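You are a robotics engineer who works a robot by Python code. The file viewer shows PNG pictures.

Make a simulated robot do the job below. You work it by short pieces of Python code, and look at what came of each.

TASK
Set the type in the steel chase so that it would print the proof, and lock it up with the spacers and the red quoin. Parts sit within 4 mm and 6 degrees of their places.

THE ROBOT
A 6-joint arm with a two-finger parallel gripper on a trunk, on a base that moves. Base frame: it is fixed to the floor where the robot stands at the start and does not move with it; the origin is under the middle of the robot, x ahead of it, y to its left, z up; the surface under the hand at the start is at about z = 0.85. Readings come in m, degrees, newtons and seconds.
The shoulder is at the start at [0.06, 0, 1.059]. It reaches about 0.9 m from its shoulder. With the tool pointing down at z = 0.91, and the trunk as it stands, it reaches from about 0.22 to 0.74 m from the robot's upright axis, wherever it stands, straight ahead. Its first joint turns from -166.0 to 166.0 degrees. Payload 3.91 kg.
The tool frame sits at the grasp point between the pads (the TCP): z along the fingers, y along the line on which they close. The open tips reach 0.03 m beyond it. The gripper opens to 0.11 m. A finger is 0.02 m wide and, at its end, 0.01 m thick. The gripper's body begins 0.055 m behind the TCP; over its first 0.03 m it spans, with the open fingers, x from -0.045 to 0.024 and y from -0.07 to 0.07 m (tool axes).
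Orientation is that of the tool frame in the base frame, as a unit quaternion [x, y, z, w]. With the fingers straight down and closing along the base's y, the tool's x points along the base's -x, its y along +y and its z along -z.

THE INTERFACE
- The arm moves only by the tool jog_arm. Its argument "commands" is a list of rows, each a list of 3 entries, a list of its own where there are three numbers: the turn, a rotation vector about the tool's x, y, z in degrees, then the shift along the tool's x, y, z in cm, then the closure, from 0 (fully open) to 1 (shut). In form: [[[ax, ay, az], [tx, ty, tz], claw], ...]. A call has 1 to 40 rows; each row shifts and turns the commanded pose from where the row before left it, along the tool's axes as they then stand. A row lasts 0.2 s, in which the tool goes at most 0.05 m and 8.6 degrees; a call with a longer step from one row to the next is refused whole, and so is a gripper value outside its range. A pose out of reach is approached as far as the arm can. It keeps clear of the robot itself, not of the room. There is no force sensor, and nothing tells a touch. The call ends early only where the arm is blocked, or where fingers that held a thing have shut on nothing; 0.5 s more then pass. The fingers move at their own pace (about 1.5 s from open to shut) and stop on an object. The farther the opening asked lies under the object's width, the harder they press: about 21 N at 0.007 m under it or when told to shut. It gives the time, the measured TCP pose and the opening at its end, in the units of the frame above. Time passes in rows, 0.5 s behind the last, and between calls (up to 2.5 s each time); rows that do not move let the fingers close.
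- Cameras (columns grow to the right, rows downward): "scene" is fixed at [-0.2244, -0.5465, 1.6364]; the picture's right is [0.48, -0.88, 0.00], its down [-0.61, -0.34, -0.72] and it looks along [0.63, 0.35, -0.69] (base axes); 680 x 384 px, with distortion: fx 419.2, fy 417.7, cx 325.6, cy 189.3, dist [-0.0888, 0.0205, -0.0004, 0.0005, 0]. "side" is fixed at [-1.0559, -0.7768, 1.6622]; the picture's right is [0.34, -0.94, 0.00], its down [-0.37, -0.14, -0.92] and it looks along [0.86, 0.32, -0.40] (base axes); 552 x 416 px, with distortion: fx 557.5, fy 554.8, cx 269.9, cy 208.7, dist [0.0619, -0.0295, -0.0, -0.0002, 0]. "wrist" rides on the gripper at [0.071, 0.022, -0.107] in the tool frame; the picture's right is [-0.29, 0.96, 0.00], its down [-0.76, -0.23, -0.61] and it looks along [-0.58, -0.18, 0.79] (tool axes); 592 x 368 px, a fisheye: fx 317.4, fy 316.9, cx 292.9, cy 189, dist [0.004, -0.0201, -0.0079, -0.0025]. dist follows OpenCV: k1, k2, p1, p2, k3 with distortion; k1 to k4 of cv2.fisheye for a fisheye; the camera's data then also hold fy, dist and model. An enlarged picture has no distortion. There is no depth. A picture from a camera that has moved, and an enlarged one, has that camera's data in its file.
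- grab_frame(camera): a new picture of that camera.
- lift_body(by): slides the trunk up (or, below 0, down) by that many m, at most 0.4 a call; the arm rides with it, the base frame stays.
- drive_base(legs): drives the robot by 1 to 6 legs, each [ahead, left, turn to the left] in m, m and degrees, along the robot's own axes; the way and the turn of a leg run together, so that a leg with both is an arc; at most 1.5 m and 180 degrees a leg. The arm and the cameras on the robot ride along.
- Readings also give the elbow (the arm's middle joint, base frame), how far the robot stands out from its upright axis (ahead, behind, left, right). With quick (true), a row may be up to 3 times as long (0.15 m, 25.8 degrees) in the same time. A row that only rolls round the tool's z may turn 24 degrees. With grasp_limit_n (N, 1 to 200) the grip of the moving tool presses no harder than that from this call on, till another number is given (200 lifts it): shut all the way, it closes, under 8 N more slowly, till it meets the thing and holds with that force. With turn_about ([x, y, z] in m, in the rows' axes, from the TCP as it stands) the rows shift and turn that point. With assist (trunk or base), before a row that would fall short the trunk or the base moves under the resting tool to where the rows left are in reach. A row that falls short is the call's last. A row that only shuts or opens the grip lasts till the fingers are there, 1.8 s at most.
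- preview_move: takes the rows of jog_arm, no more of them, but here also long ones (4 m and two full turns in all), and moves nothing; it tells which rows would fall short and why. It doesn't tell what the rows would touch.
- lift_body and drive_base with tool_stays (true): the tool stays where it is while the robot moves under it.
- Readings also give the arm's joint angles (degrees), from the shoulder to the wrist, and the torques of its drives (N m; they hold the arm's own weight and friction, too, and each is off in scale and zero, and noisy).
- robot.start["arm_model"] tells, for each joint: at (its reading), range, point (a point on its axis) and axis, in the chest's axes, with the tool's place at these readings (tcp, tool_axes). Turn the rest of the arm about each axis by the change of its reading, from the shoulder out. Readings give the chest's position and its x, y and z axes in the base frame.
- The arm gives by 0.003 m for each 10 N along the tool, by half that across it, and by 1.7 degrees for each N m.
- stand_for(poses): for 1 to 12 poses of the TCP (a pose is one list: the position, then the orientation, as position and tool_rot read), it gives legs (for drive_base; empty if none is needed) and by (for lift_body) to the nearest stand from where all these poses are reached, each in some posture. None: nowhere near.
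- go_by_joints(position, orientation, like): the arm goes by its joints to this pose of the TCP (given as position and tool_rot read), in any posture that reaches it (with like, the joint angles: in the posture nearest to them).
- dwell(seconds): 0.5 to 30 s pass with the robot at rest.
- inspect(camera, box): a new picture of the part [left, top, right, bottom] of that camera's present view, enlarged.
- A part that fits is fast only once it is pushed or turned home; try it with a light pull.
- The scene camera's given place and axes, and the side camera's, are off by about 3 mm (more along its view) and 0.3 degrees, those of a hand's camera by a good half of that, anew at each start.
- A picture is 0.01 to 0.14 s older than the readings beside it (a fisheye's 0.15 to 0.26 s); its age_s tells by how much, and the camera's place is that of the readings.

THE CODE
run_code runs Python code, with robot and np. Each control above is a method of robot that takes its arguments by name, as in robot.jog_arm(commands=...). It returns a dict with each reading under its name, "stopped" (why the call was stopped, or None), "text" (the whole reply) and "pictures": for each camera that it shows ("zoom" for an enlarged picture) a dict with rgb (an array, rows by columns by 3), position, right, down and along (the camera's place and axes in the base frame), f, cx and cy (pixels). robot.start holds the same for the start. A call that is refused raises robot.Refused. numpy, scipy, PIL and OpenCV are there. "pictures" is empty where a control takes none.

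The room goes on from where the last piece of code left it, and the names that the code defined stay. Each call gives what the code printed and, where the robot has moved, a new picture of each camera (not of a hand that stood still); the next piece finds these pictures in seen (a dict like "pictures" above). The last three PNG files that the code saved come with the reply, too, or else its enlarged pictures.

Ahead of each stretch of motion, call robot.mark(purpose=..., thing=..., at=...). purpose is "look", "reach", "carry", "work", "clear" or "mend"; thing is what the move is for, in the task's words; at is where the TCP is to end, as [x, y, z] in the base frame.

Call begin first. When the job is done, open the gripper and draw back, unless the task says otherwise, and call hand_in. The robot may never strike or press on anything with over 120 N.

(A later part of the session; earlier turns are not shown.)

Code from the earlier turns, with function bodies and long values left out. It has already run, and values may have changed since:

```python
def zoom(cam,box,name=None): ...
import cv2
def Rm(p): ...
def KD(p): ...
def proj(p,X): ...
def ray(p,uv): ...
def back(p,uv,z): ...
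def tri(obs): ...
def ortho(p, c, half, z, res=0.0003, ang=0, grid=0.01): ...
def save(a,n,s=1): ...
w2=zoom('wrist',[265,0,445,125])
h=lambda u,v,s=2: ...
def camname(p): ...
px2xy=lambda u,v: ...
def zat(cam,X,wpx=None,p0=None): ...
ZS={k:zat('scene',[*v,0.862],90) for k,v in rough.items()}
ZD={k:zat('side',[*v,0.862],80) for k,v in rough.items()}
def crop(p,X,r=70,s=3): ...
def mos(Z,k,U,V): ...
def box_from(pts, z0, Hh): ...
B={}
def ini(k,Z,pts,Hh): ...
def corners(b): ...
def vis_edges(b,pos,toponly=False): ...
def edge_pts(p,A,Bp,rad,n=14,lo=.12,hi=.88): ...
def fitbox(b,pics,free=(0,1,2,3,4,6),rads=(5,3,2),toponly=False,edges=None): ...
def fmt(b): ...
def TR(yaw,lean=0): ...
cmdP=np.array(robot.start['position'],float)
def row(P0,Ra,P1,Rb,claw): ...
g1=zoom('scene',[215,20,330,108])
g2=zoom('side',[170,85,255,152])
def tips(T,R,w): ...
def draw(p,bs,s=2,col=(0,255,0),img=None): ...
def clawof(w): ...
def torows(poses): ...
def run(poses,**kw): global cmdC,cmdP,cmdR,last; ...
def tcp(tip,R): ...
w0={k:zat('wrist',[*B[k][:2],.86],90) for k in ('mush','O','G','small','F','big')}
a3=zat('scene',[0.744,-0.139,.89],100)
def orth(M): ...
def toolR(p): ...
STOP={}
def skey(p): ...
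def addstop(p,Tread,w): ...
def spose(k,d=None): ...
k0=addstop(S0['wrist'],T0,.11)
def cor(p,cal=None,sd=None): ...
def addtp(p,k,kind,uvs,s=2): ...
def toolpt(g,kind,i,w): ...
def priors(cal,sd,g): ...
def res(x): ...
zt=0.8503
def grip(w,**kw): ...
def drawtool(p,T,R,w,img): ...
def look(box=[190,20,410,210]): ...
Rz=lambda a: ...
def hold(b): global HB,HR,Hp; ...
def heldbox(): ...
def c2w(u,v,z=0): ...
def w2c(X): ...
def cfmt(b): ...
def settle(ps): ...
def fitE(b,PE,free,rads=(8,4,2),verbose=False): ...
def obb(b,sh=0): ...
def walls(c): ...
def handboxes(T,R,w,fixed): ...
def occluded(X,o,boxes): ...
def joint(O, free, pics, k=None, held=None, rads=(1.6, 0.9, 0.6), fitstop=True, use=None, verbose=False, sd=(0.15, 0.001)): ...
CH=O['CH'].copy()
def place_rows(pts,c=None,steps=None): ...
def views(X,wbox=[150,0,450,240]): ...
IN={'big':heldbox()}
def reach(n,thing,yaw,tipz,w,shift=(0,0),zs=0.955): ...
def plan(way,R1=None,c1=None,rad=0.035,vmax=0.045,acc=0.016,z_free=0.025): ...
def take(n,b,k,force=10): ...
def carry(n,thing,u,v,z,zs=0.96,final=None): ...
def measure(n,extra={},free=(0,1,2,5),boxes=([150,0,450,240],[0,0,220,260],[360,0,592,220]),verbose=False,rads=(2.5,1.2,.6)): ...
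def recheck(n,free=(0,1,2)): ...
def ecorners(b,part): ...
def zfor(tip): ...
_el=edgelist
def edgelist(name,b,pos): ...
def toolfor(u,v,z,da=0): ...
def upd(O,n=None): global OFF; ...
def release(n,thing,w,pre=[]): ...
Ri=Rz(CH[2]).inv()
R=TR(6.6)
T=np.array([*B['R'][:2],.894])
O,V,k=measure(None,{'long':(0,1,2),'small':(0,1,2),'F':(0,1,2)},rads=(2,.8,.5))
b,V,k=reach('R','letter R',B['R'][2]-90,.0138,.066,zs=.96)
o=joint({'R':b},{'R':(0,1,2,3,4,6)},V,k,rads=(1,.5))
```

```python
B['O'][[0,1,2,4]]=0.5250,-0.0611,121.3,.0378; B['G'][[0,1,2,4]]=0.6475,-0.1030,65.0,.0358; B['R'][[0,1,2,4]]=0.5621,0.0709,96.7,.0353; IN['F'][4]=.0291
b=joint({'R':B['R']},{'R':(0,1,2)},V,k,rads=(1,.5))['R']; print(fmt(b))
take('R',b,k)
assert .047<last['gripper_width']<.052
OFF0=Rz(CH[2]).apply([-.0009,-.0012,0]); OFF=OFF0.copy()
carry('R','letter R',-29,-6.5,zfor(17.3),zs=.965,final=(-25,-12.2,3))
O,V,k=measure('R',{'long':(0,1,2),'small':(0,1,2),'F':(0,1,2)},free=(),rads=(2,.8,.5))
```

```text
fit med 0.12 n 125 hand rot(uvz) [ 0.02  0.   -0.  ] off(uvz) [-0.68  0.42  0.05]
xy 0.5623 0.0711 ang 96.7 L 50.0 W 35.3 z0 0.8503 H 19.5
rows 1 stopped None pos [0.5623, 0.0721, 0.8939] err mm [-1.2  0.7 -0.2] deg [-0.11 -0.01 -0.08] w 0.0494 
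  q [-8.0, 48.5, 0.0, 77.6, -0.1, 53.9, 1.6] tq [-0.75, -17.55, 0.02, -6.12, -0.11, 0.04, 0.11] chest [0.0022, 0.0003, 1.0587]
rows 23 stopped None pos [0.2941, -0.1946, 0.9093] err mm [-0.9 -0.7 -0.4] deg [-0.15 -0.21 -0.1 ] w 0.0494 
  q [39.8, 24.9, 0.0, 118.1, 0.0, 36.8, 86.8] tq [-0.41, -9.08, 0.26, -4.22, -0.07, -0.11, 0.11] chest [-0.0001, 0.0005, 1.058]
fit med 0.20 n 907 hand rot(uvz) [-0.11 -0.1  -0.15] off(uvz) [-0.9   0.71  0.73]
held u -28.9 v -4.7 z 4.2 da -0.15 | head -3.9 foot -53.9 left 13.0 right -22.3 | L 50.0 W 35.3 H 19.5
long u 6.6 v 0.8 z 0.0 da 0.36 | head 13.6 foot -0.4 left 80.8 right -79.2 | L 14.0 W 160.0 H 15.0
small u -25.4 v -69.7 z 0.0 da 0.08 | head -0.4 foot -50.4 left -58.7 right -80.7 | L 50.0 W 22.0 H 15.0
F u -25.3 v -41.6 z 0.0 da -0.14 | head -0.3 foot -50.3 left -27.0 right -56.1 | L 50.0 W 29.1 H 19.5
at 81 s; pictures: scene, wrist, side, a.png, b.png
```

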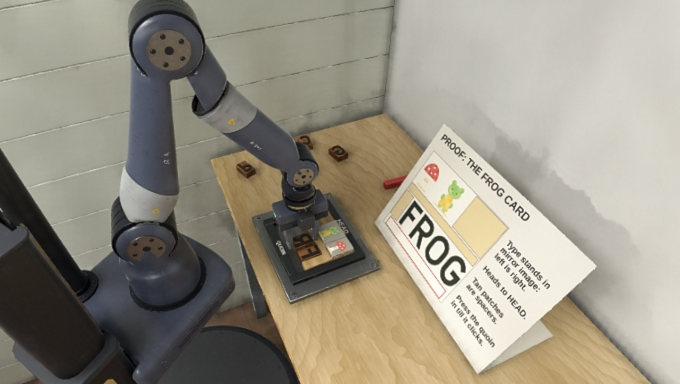

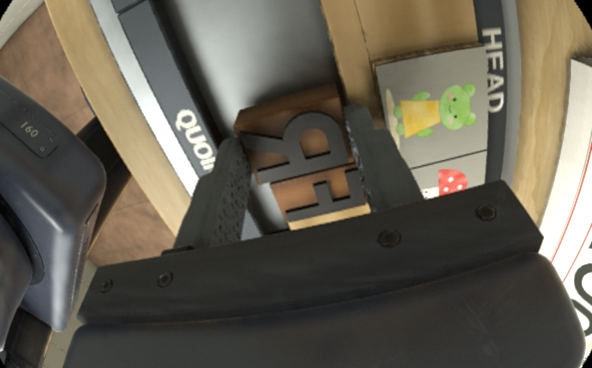

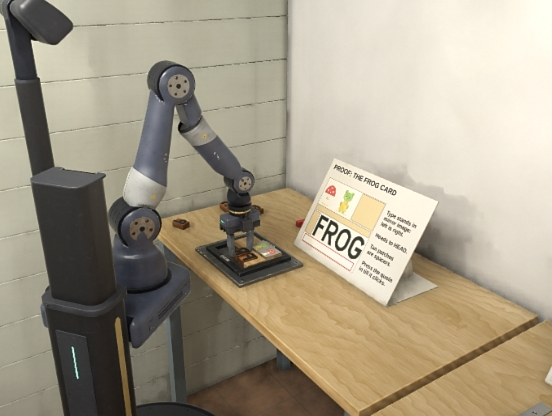

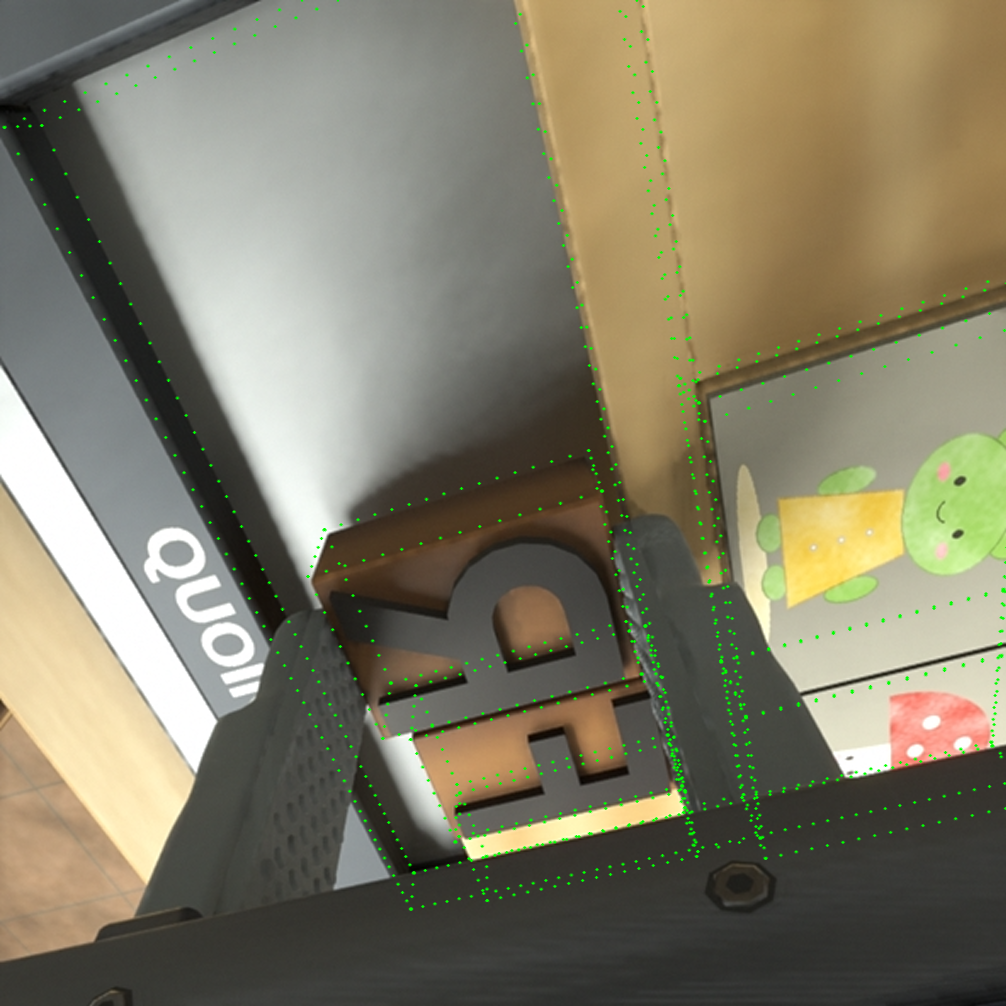

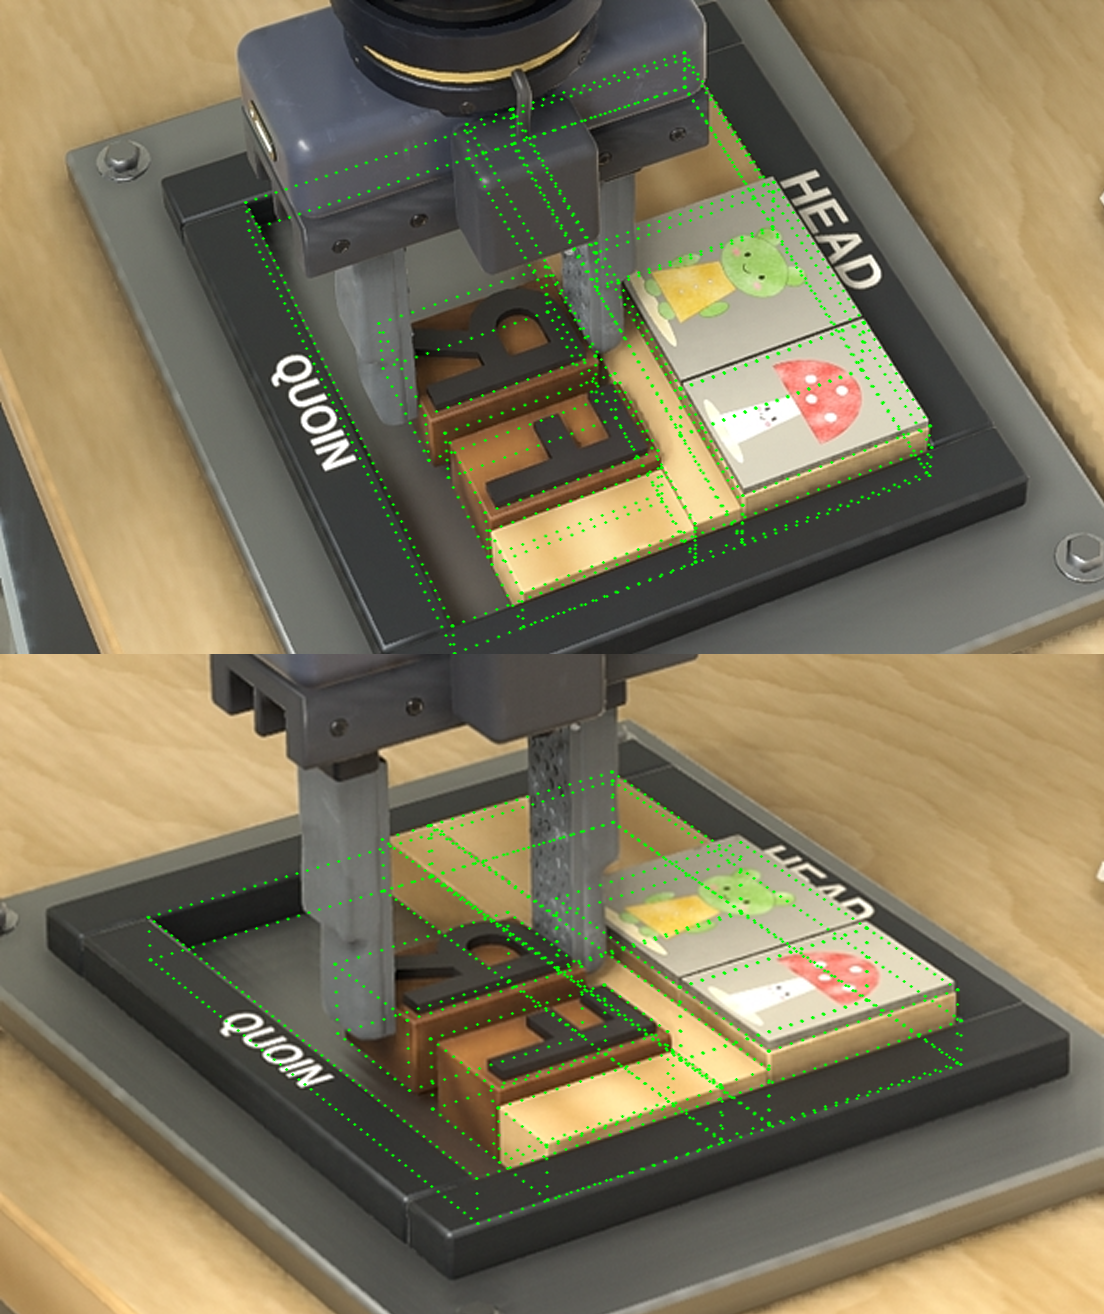

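```python
def edgelist(name,b,pos):
    E=_el(name,b,pos); C,N=corners(b)
    if name in ('F','R','O','G'):
        E2=[]
        for e in E:
            if e[1]<4 and e[2]<4:
                t=(pos-C[e[1]])@N[e[1]]/(pos-C[e[1]])[2]
                if t<-.3 or (t>0 and np.linalg.norm(pos-C[0])>.4): continue
            E2.append(e)
        E=E2
    if name in ('frog','mush'):
        for i in range(4):
            f=(pos-C[i])@N[i]/np.linalg.norm(pos-C[i])
            if .1<f<=.5: E.append(('plate',i,(i+1)%4,np.zeros(3),.7))
    if name=='CH':
        for i in range(4):
            f=-(pos-C[i])@N[i]/np.linalg.norm(pos-(C[i]+C[(i+1)%4])/2)
            if 0<=f<=.12: E.append(('in',4+i,4+(i+1)%4,np.zeros(3),.7))
    return E
_look=look
def look(box=[190,20,410,210]):
    n0=len(STOP); p,k=_look(box)
    if len(STOP)>n0 and np.linalg.norm(cmdP[:2]-CH[:2])<.12: STOP[k]['d'][3:]=OFF
    return p,k
STOP[k]['d']=np.r_[0,0,0,OFF0]; IN['F'][:2]=c2w(-25.3,-44)[:2]
O,V,k=measure('R',{'long':(0,1,2),'small':(0,1,2),'F':(0,1,2),'frog':(0,1,2),'mush':(0,1,2)},free=(0,1,2,5),rads=(1.5,.8,.5))
```

```text
fit med 0.17 n 952 hand rot(uvz) [-0.17 -0.12 -0.18] off(uvz) [-0.93 -1.73  0.78]
held u -28.9 v -7.8 z 4.2 da 0.09 | head -3.9 foot -53.9 left 9.9 right -25.4 | L 50.0 W 35.3 H 19.5
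long u 6.3 v 1.2 z 0.0 da -0.53 | head 13.3 foot -0.7 left 81.2 right -78.8 | L 14.0 W 160.0 H 15.0
small u -25.5 v -69.9 z 0.0 da 0.19 | head -0.5 foot -50.5 left -58.9 right -80.9 | L 50.0 W 22.0 H 15.0
F u -25.5 v -44.6 z 0.0 da -0.47 | head -0.5 foot -50.5 left -30.0 right -59.1 | L 50.0 W 29.1 H 19.5
frog u 41.7 v -10.5 z 0.0 da -0.10 | head 69.7 foot 13.7 left 18.5 right -39.5 | L 56.0 W 58.0 H 20.5
mush u 41.6 v -60.1 z 0.0 da -0.01 | head 69.6 foot 13.6 left -40.1 right -80.1 | L 56.0 W 40.0 H 20.5
at 81 s; pictures: a.png, b.png
```

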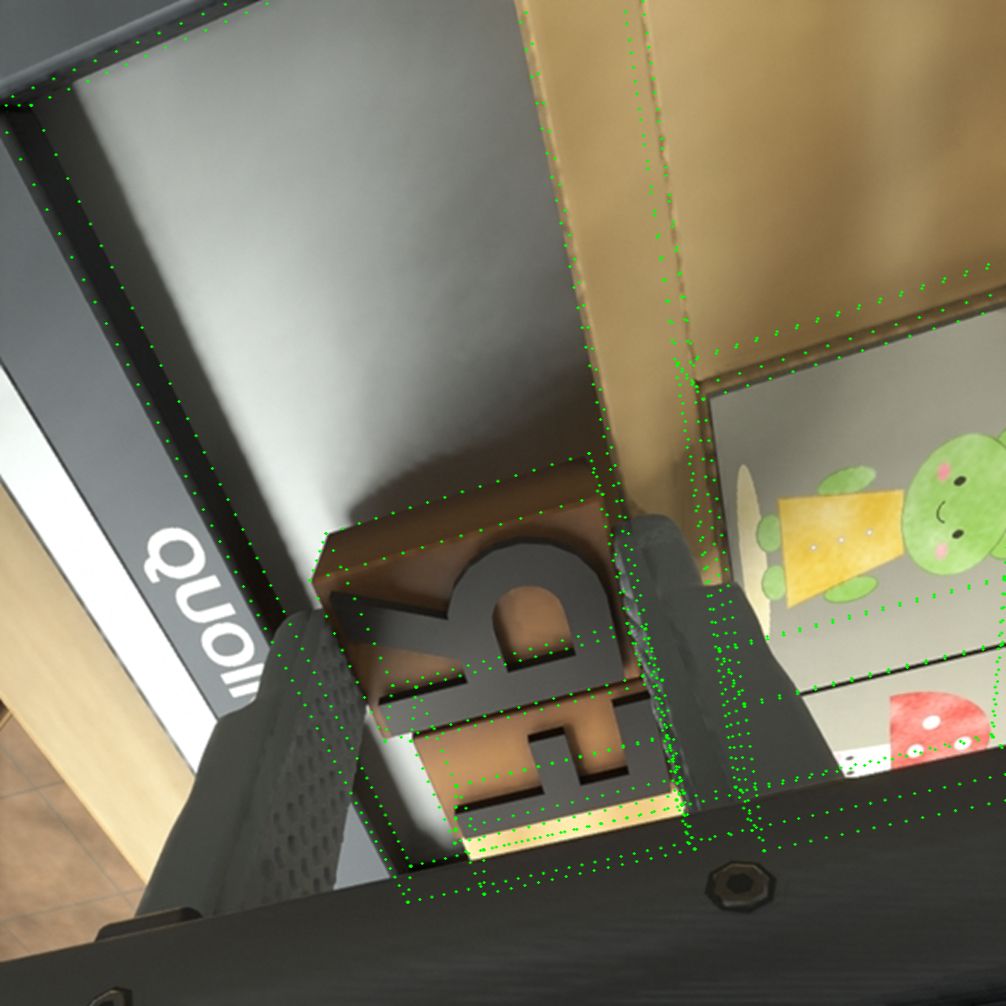

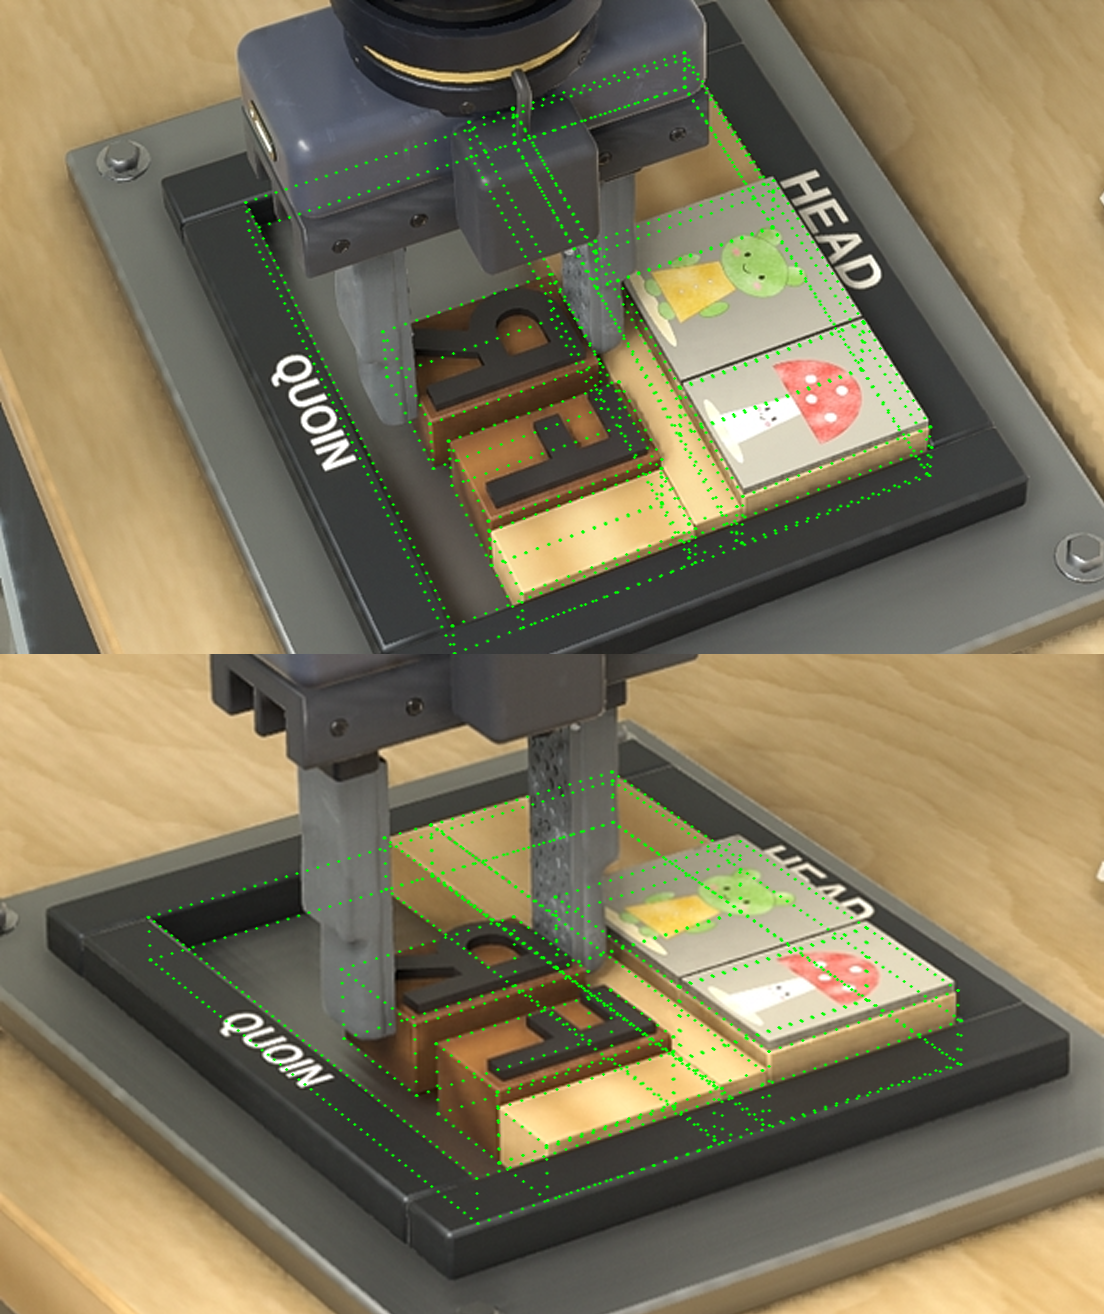

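```python
upd(O,'R'); IN['long'][2]=CH[2]
zz=zfor(16.6); print(zz)
release('R','letter R',.0535,place_rows([(-26.3,-10.8,zz+.3),(-25.3,-12.3,zz)],steps=[2,2]))
O,V,k=measure(None,{'small':(0,1,2),'F':(0,1,2),'R':(0,1,2)},rads=(1.5,.8,.5)); upd(O)
t=[]
for n,p in (('O',w0['O']),('O',ZS['O']),('G',w0['G']),('F',ZS['F']),('R',ZS['R'])):
    im=ortho(cor(p),B[n][:2],(.032,.024),zt+.023,.00016,B[n][2]); 
    cv2.rectangle(im,(int(150-B[n][4]/2/.00016),int(200-.025/.00016)),(int(150+B[n][4]/2/.00016),int(200+.025/.00016)),(0,255,0),1); t.append(im)
save(np.vstack([np.hstack(t),np.hstack([x[::-1,::-1] for x in t])]),'c')
```

```text
3.484617964924439
rows 4 stopped None pos [0.2956, -0.2007, 0.9095] err mm [ 0.4 -1.   0.5] deg [-0.1  -0.05  0.27] w 0.0494 
  q [40.5, 25.4, 0.0, 117.5, 0.1, 36.9, 86.0] tq [0.2, -9.68, 0.34, -5.09, -0.05, -0.17, 0.12] chest [-0.0001, 0.0005, 1.058]
rows 1 stopped None pos [0.2939, -0.2004, 0.9092] err mm [-1.3 -0.7  0.2] deg [-0.1  -0.05  0.27] w 0.0534 
  q [40.7, 25.5, 0.0, 117.5, 0.0, 36.9, 85.8] tq [-0.13, -10.23, 0.29, -3.76, -0.13, -0.08, 0.15] chest [-0.0001, 0.0005, 1.058]
fit med 0.22 n 1032 hand rot(uvz) [-0.18 -0.21  0.08] off(uvz) [-0.96 -1.66 -0.08]
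small u -25.5 v -69.9 z 0.0 da 0.04 | head -0.5 foot -50.5 left -58.9 right -80.9 | L 50.0 W 22.0 H 15.0
F u -25.1 v -44.0 z 0.0 da -0.95 | head -0.1 foot -50.1 left -29.5 right -58.6 | L 50.0 W 29.1 H 19.5
R u -25.5 v -12.0 z 0.0 da 0.27 | head -0.5 foot -50.5 left 5.7 right -29.6 | L 50.0 W 35.3 H 19.5
at 83 s; pictures: scene, wrist, side, a.png, b.png, c.png
```

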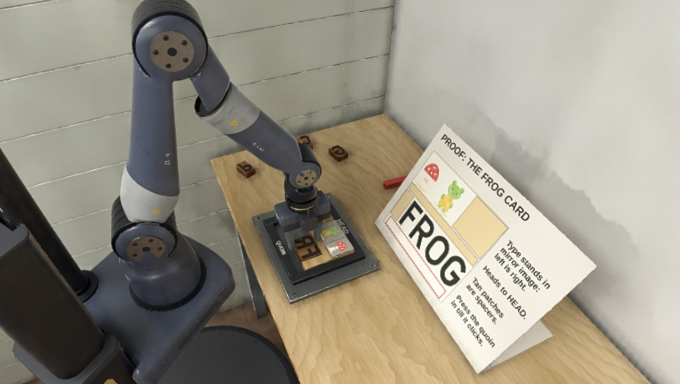

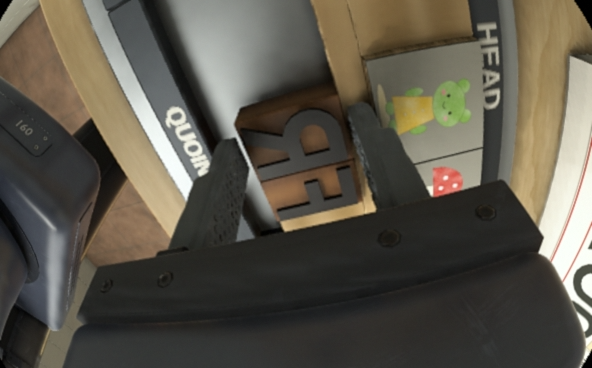

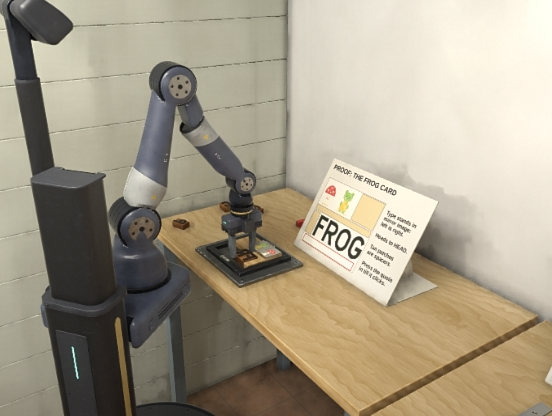

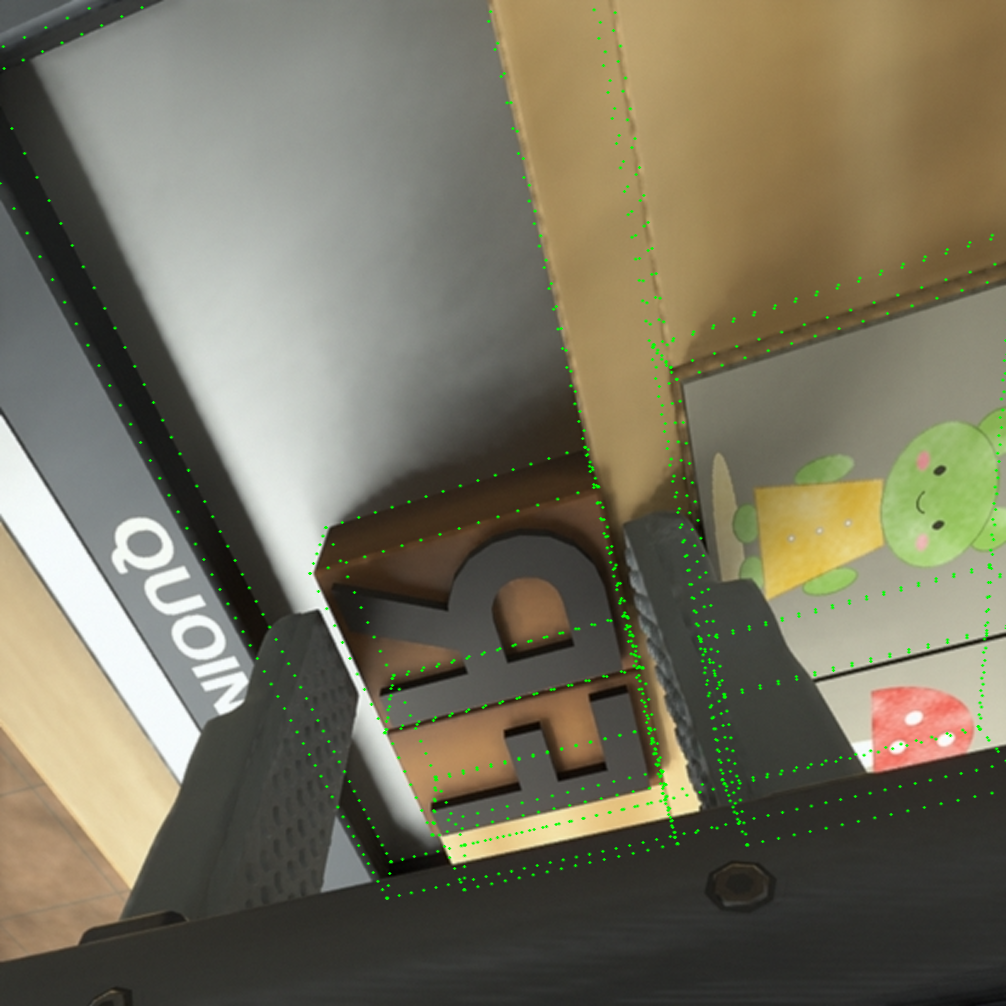

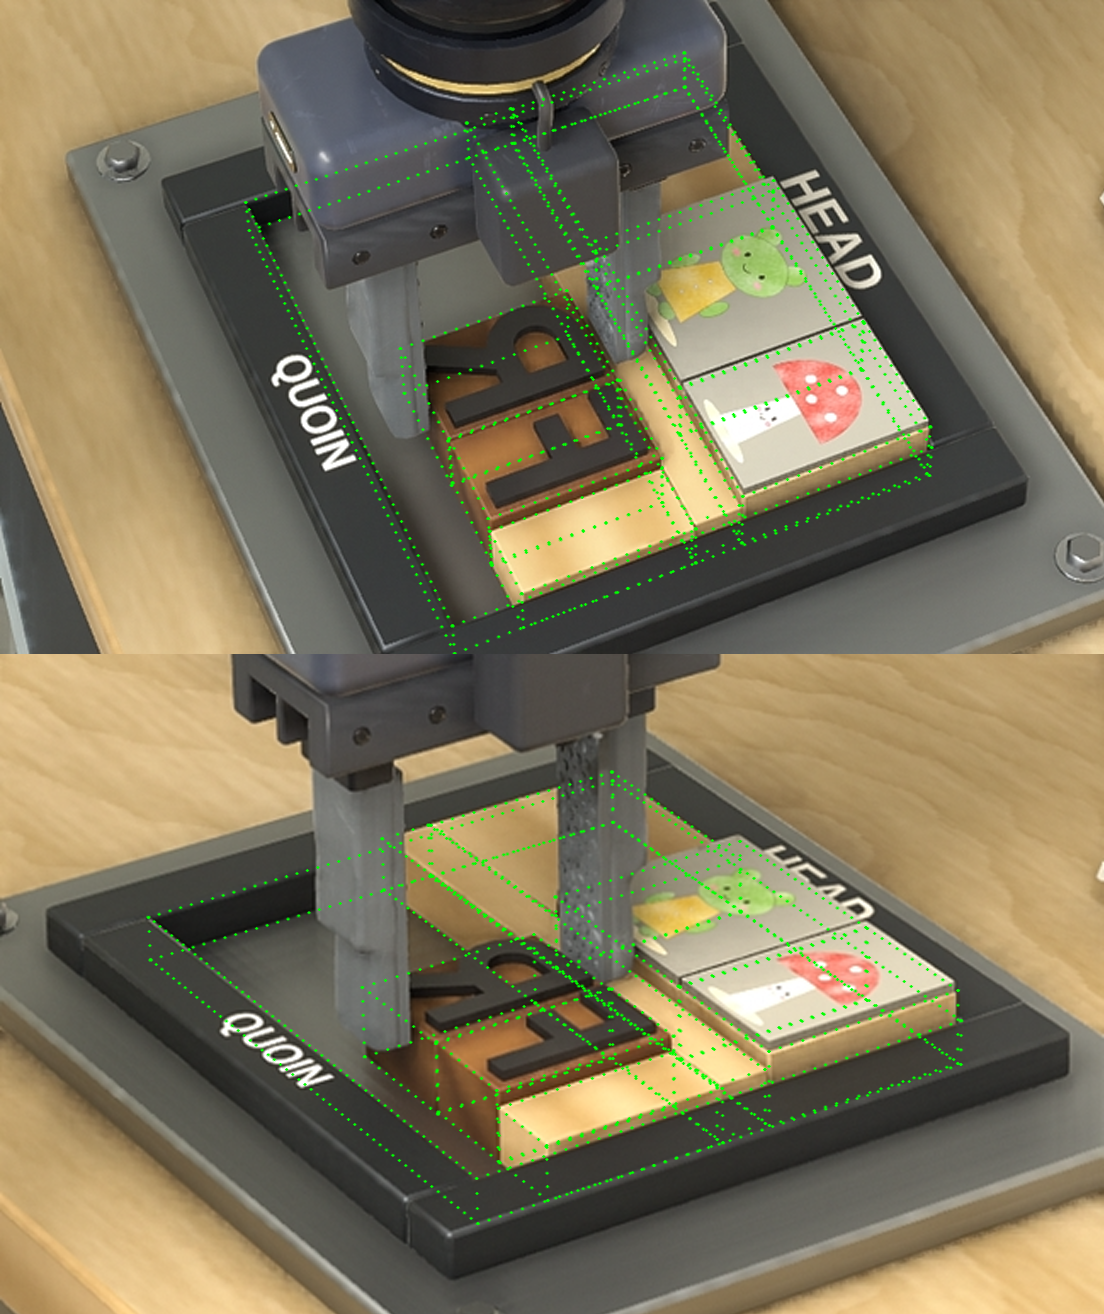

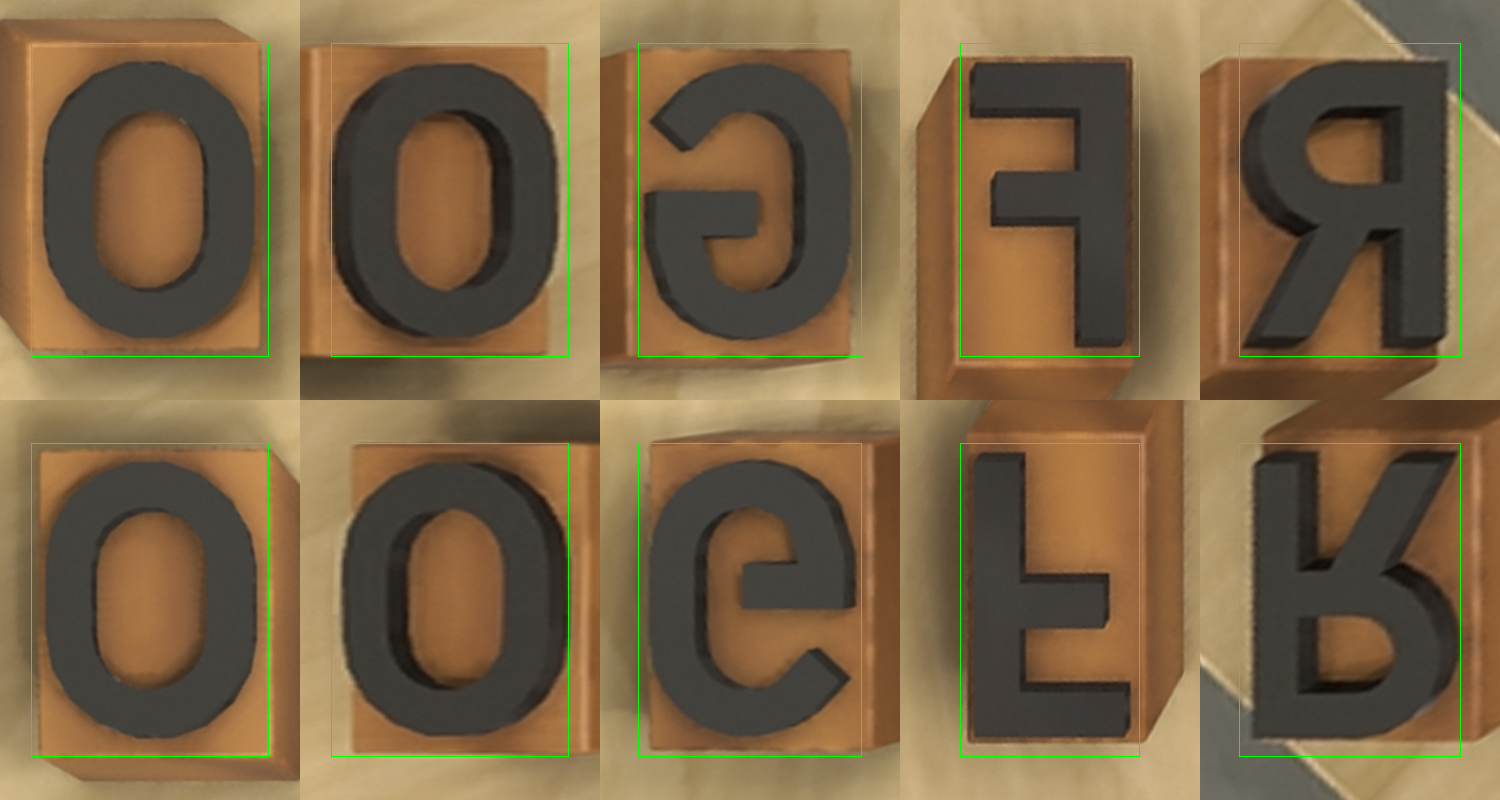

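```python
IN['F'][2]=CH[2]; IN['F'][:2]=c2w(-25.4,-44.3)[:2]
B['O'][2]-=180
b=recheck('O')
b,V,k=reach('O','letter O',B['O'][2]-90,.0142,.066,zs=.96)
```

```text
Traceback (most recent call last):
  File "code48", line 4, in <module>
    b=recheck('O')
  File "code29", line 10, in recheck
    X=[*B[n][:2],.862]; _,k=look(); O=joint({n:B[n]},{n:free},[zat('scene',X,95),zat('side',X,85)],k,fitstop=False); b=O[n]
                                      ~~~~~^^^^^^^^^^^^^^^^^^^^^^^^^^^^^^^^^^^^^^^^^^^^^^^^^^^^^^^^^^^^^^^^^^^^^^^^
  File "code24", line 74, in joint
    s=least_squares(full,np.r_[S['d'],[O[n][i] for n,i in idx]],x_scale=np.r_[np.full(6,1e-3),[1 if i==2 else 1e-3 for n,i in idx]],max_nfev=25)
  File "code24", line 72, in full
    r=np.concatenate(rr(x)); r=np.sign(r)*.6*np.sqrt(np.log1p((r/.6)**2))
ValueError: need at least one array to concatenate
at 83 s; pictures: 312_zoom.png, 313_zoom.png, 314_zoom.png
```

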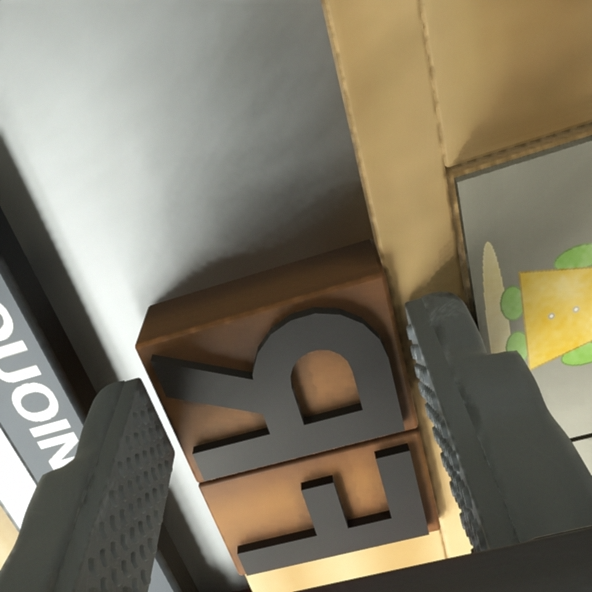

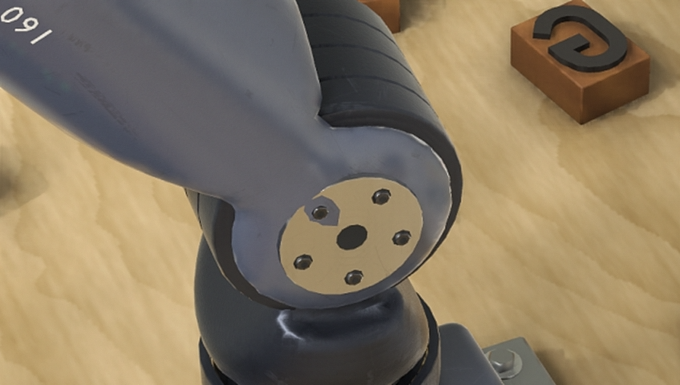

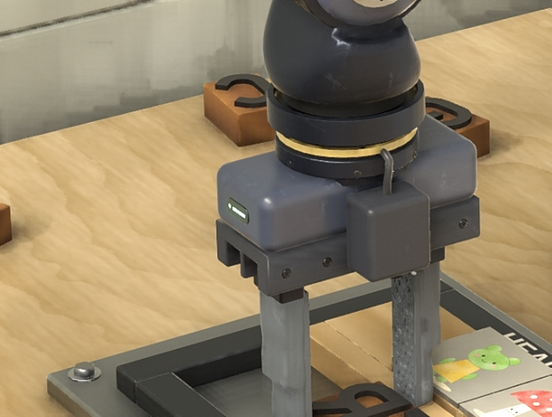

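```python
print(fmt(B['O']))
b,V,k=reach('O','letter O',B['O'][2]-90,.0142,.066,zs=.96)
```

```text
xy 0.5250 -0.0611 ang -58.7 L 50.0 W 37.8 z0 0.8503 H 19.5
rows 14 stopped None pos [0.5253, -0.0633, 0.895] err mm [ 0.3 -2.2  0.5] deg [ 0.17 -0.19 -0.09] w 0.0653 
  q [7.7, 44.1, 0.0, 86.4, 0.1, 49.4, 141.0] tq [-0.12, -16.95, -0.02, -5.0, -0.13, -0.06, 0.07] chest [-0.0002, 0.0006, 1.0587]
fit med 0.16 n 95 hand rot(uvz) [-0.01 -0.   -0.03] off(uvz) [-0.17 -1.5   0.99]
xy 0.5250 -0.0609 ang -58.5 L 50.0 W 37.8 z0 0.8503 H 19.5
in tool mm [ 1.6 -0.6 45.2]
at 86 s; pictures: scene, wrist, side, a.png
```

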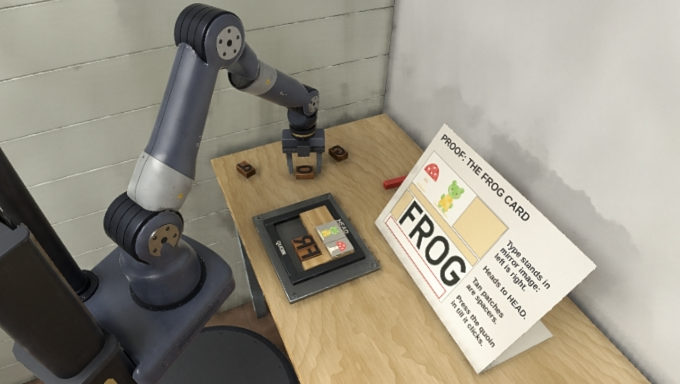

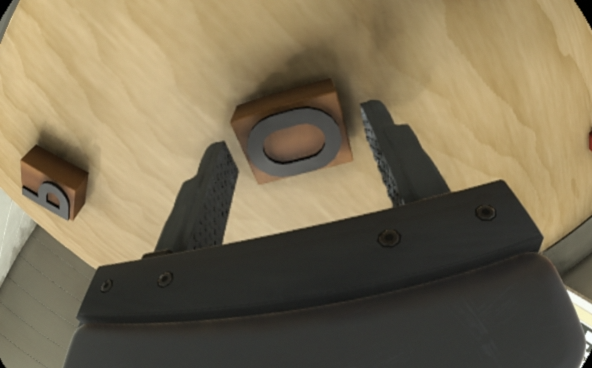

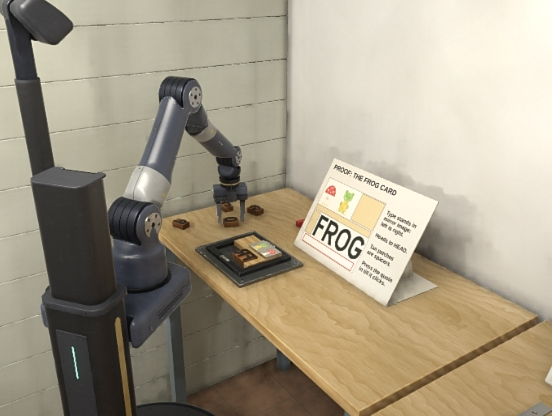

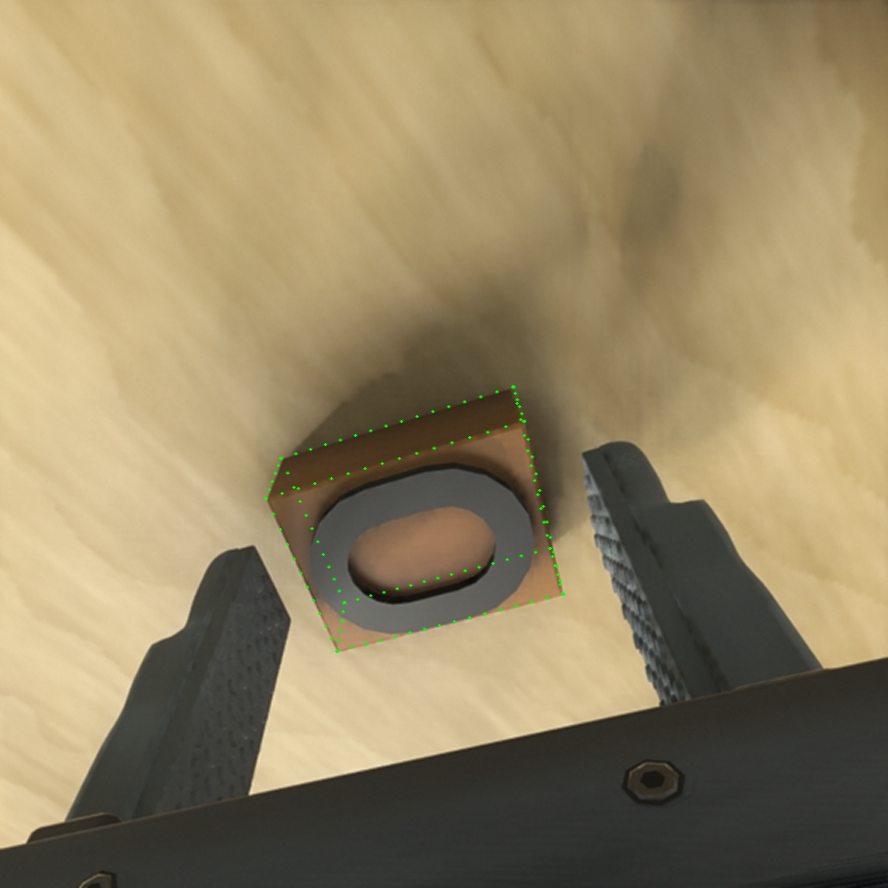

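```python
take('O',b,k)
assert .047<last['gripper_width']<.052
OFF=Rz(CH[2]).apply([-.0009,-.0015,.0003])
carry('O','letter O',-29,30,zfor(17.5),zs=.965,final=(-25,24.3,2))
O,V,k=measure('O',{'R':(0,1,2),'F':(0,1,2)},free=(0,1,2,5),rads=(1.8,.8,.5))
```

```text
rows 1 stopped None pos [0.5246, -0.0617, 0.8949] err mm [-0.4 -0.6  0.4] deg [-0.03  0.11 -0.09] w 0.0493 
  q [7.6, 44.1, 0.0, 86.3, -0.1, 49.6, 141.2] tq [-0.67, -16.75, 0.43, -5.12, -0.15, 0.05, 0.13] chest [-0.0002, 0.0006, 1.0587]
rows 13 stopped None pos [0.3158, -0.165, 0.9109] err mm [-0.7 -0.2  1. ] deg [ 0.1   0.05 -0.1 ] w 0.0493 
  q [33.1, 24.8, 0.0, 118.1, 0.1, 37.2, 93.3] tq [-0.43, -10.43, 0.14, -4.28, -0.01, -0.04, 0.05] chest [-0.0007, 0.0004, 1.0587]
fit med 0.20 n 1007 hand rot(uvz) [-0.1   0.06 -0.05] off(uvz) [-1.53 -2.4   0.28]
held u -29.6 v 28.9 z 3.7 da 0.38 | head -4.6 foot -54.6 left 47.8 right 10.0 | L 50.0 W 37.8 H 19.5
R u -25.3 v -11.9 z 0.0 da -0.57 | head -0.3 foot -50.3 left 5.8 right -29.5 | L 50.0 W 35.3 H 19.5
F u -25.5 v -44.6 z 0.0 da -0.23 | head -0.5 foot -50.5 left -30.0 right -59.1 | L 50.0 W 29.1 H 19.5
at 91 s; pictures: scene, wrist, side, a.png, b.png
```

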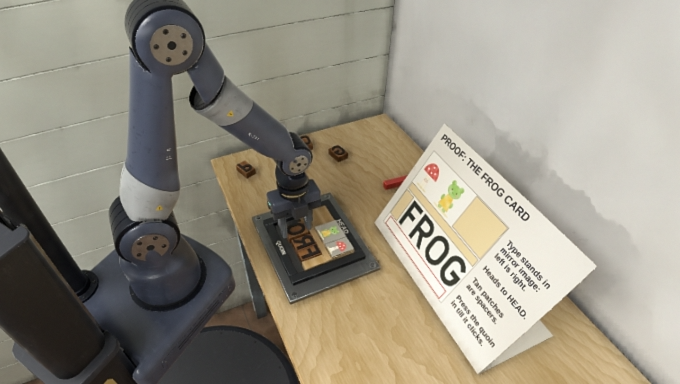

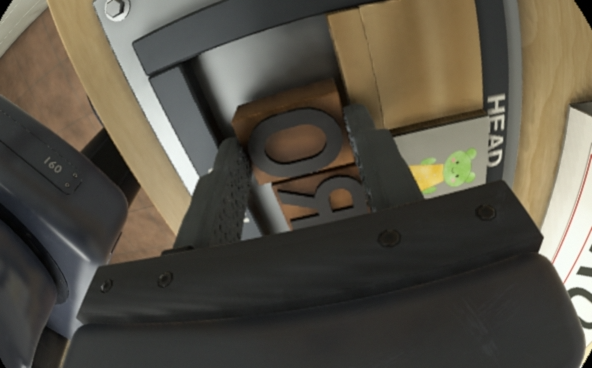

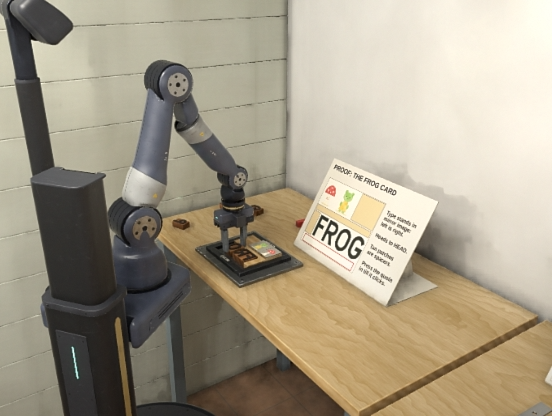

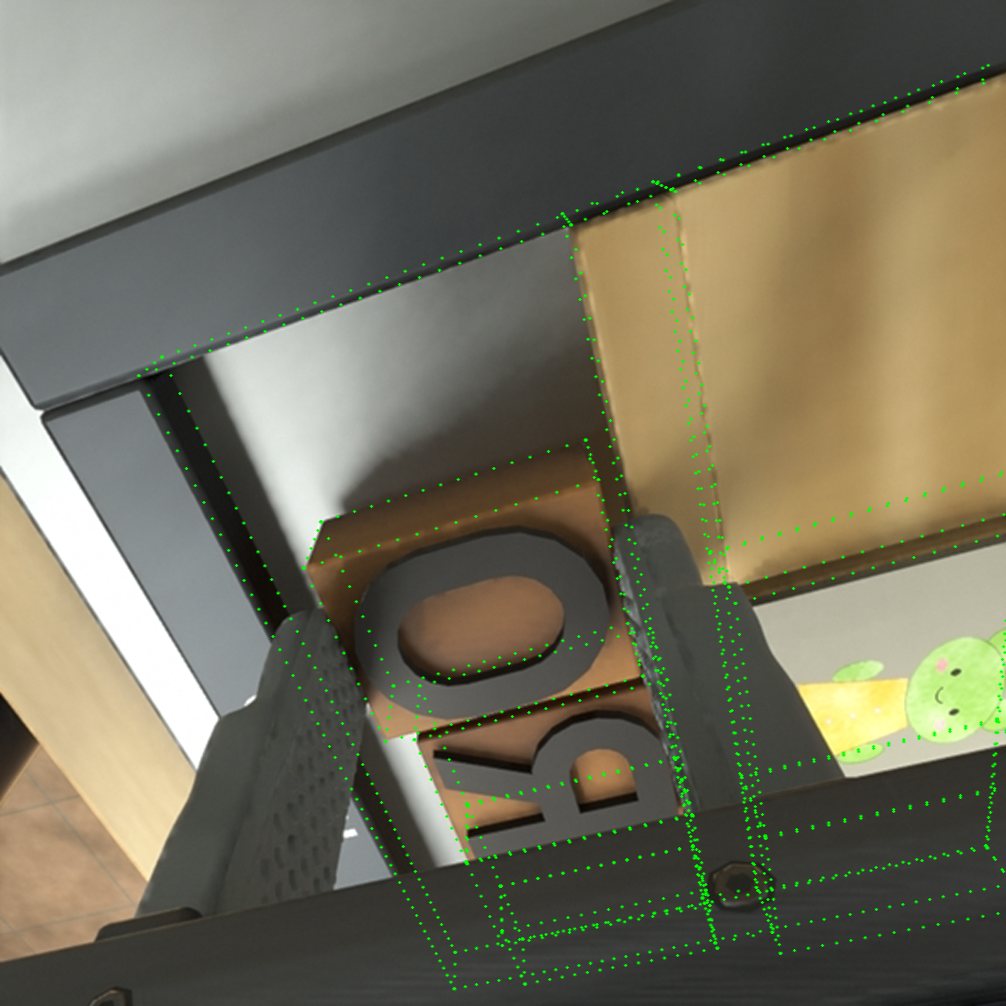

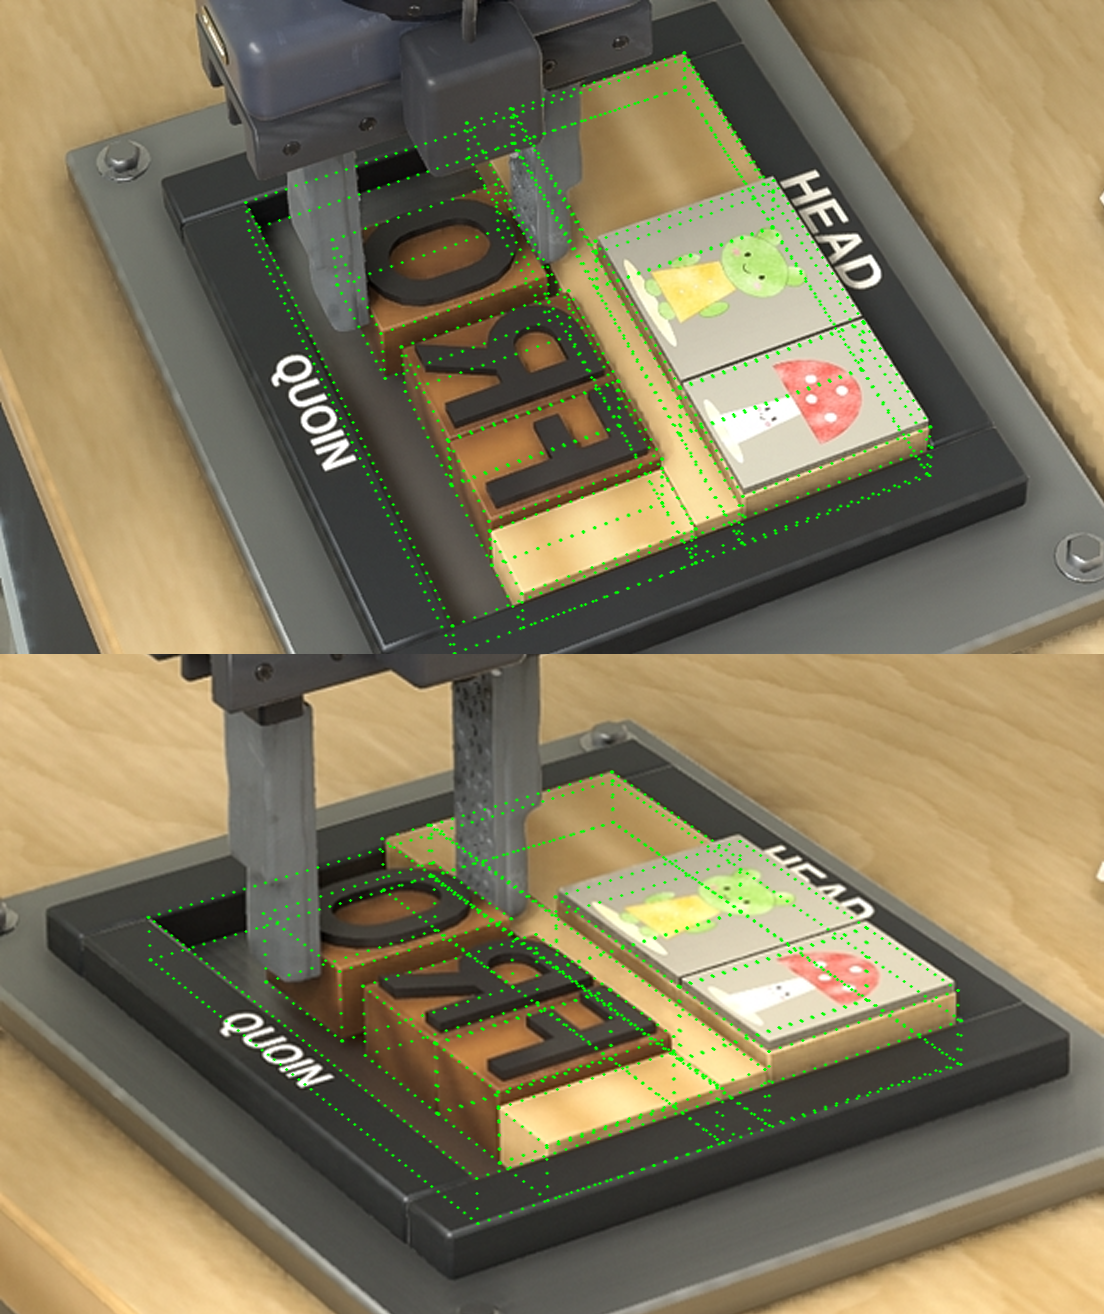

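```python
O['O'][2]=heldbox()[2]; upd(O,'O')
zz=zfor(16.7); print(zz)
release('O','letter O',.0535,place_rows([(-26.3,25.6,zz+.3),(-25.2,23.9,zz)],steps=[2,2]))
IN['O'][:2]=c2w(-25.3,24.5)[:2]
O,V,k=measure(None,{'O':(0,1,2),'F':(0,1,2),'R':(0,1,2),'long':(0,1,2),'big':(0,1,2)},rads=(1.5,.8,.5)); upd(O)
```

```text
2.910507278753034
rows 4 stopped None pos [0.3147, -0.1718, 0.909] err mm [-2.4 -0.4 -0.1] deg [ 0.2  0.1 -0.1] w 0.0493 
  q [34.0, 25.4, 0.0, 117.4, 0.1, 37.3, 92.4] tq [0.17, -9.76, 0.21, -4.62, -0.07, -0.11, 0.04] chest [0.0014, 0.0003, 1.0587]
rows 1 stopped None pos [0.315, -0.173, 0.9085] err mm [-2.1 -1.6 -0.6] deg [ 0.2  0.1 -0.1] w 0.0533 
  q [34.1, 25.4, 0.0, 117.4, 0.1, 37.2, 92.3] tq [-0.17, -9.98, 0.05, -4.19, -0.1, -0.04, 0.08] chest [0.0015, 0.0003, 1.0587]
fit med 0.18 n 972 hand rot(uvz) [-0.12  0.03 -0.16] off(uvz) [-1.51 -2.24  0.16]
O u -25.7 v 25.1 z 0.0 da 0.07 | head -0.7 foot -50.7 left 44.0 right 6.2 | L 50.0 W 37.8 H 19.5
F u -25.5 v -44.6 z 0.0 da -0.35 | head -0.5 foot -50.5 left -30.0 right -59.1 | L 50.0 W 29.1 H 19.5
R u -25.6 v -12.7 z 0.0 da 1.25 | head -0.6 foot -50.6 left 4.9 right -30.4 | L 50.0 W 35.3 H 19.5
long u 6.7 v 1.1 z 0.0 da -0.22 | head 13.7 foot -0.3 left 81.1 right -78.9 | L 14.0 W 160.0 H 15.0
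big u 41.9 v 49.9 z 0.0 da 0.04 | head 69.9 foot 13.9 left 80.9 right 18.9 | L 56.0 W 62.0 H 15.0
at 92 s; pictures: scene, wrist, side, a.png, b.png
```

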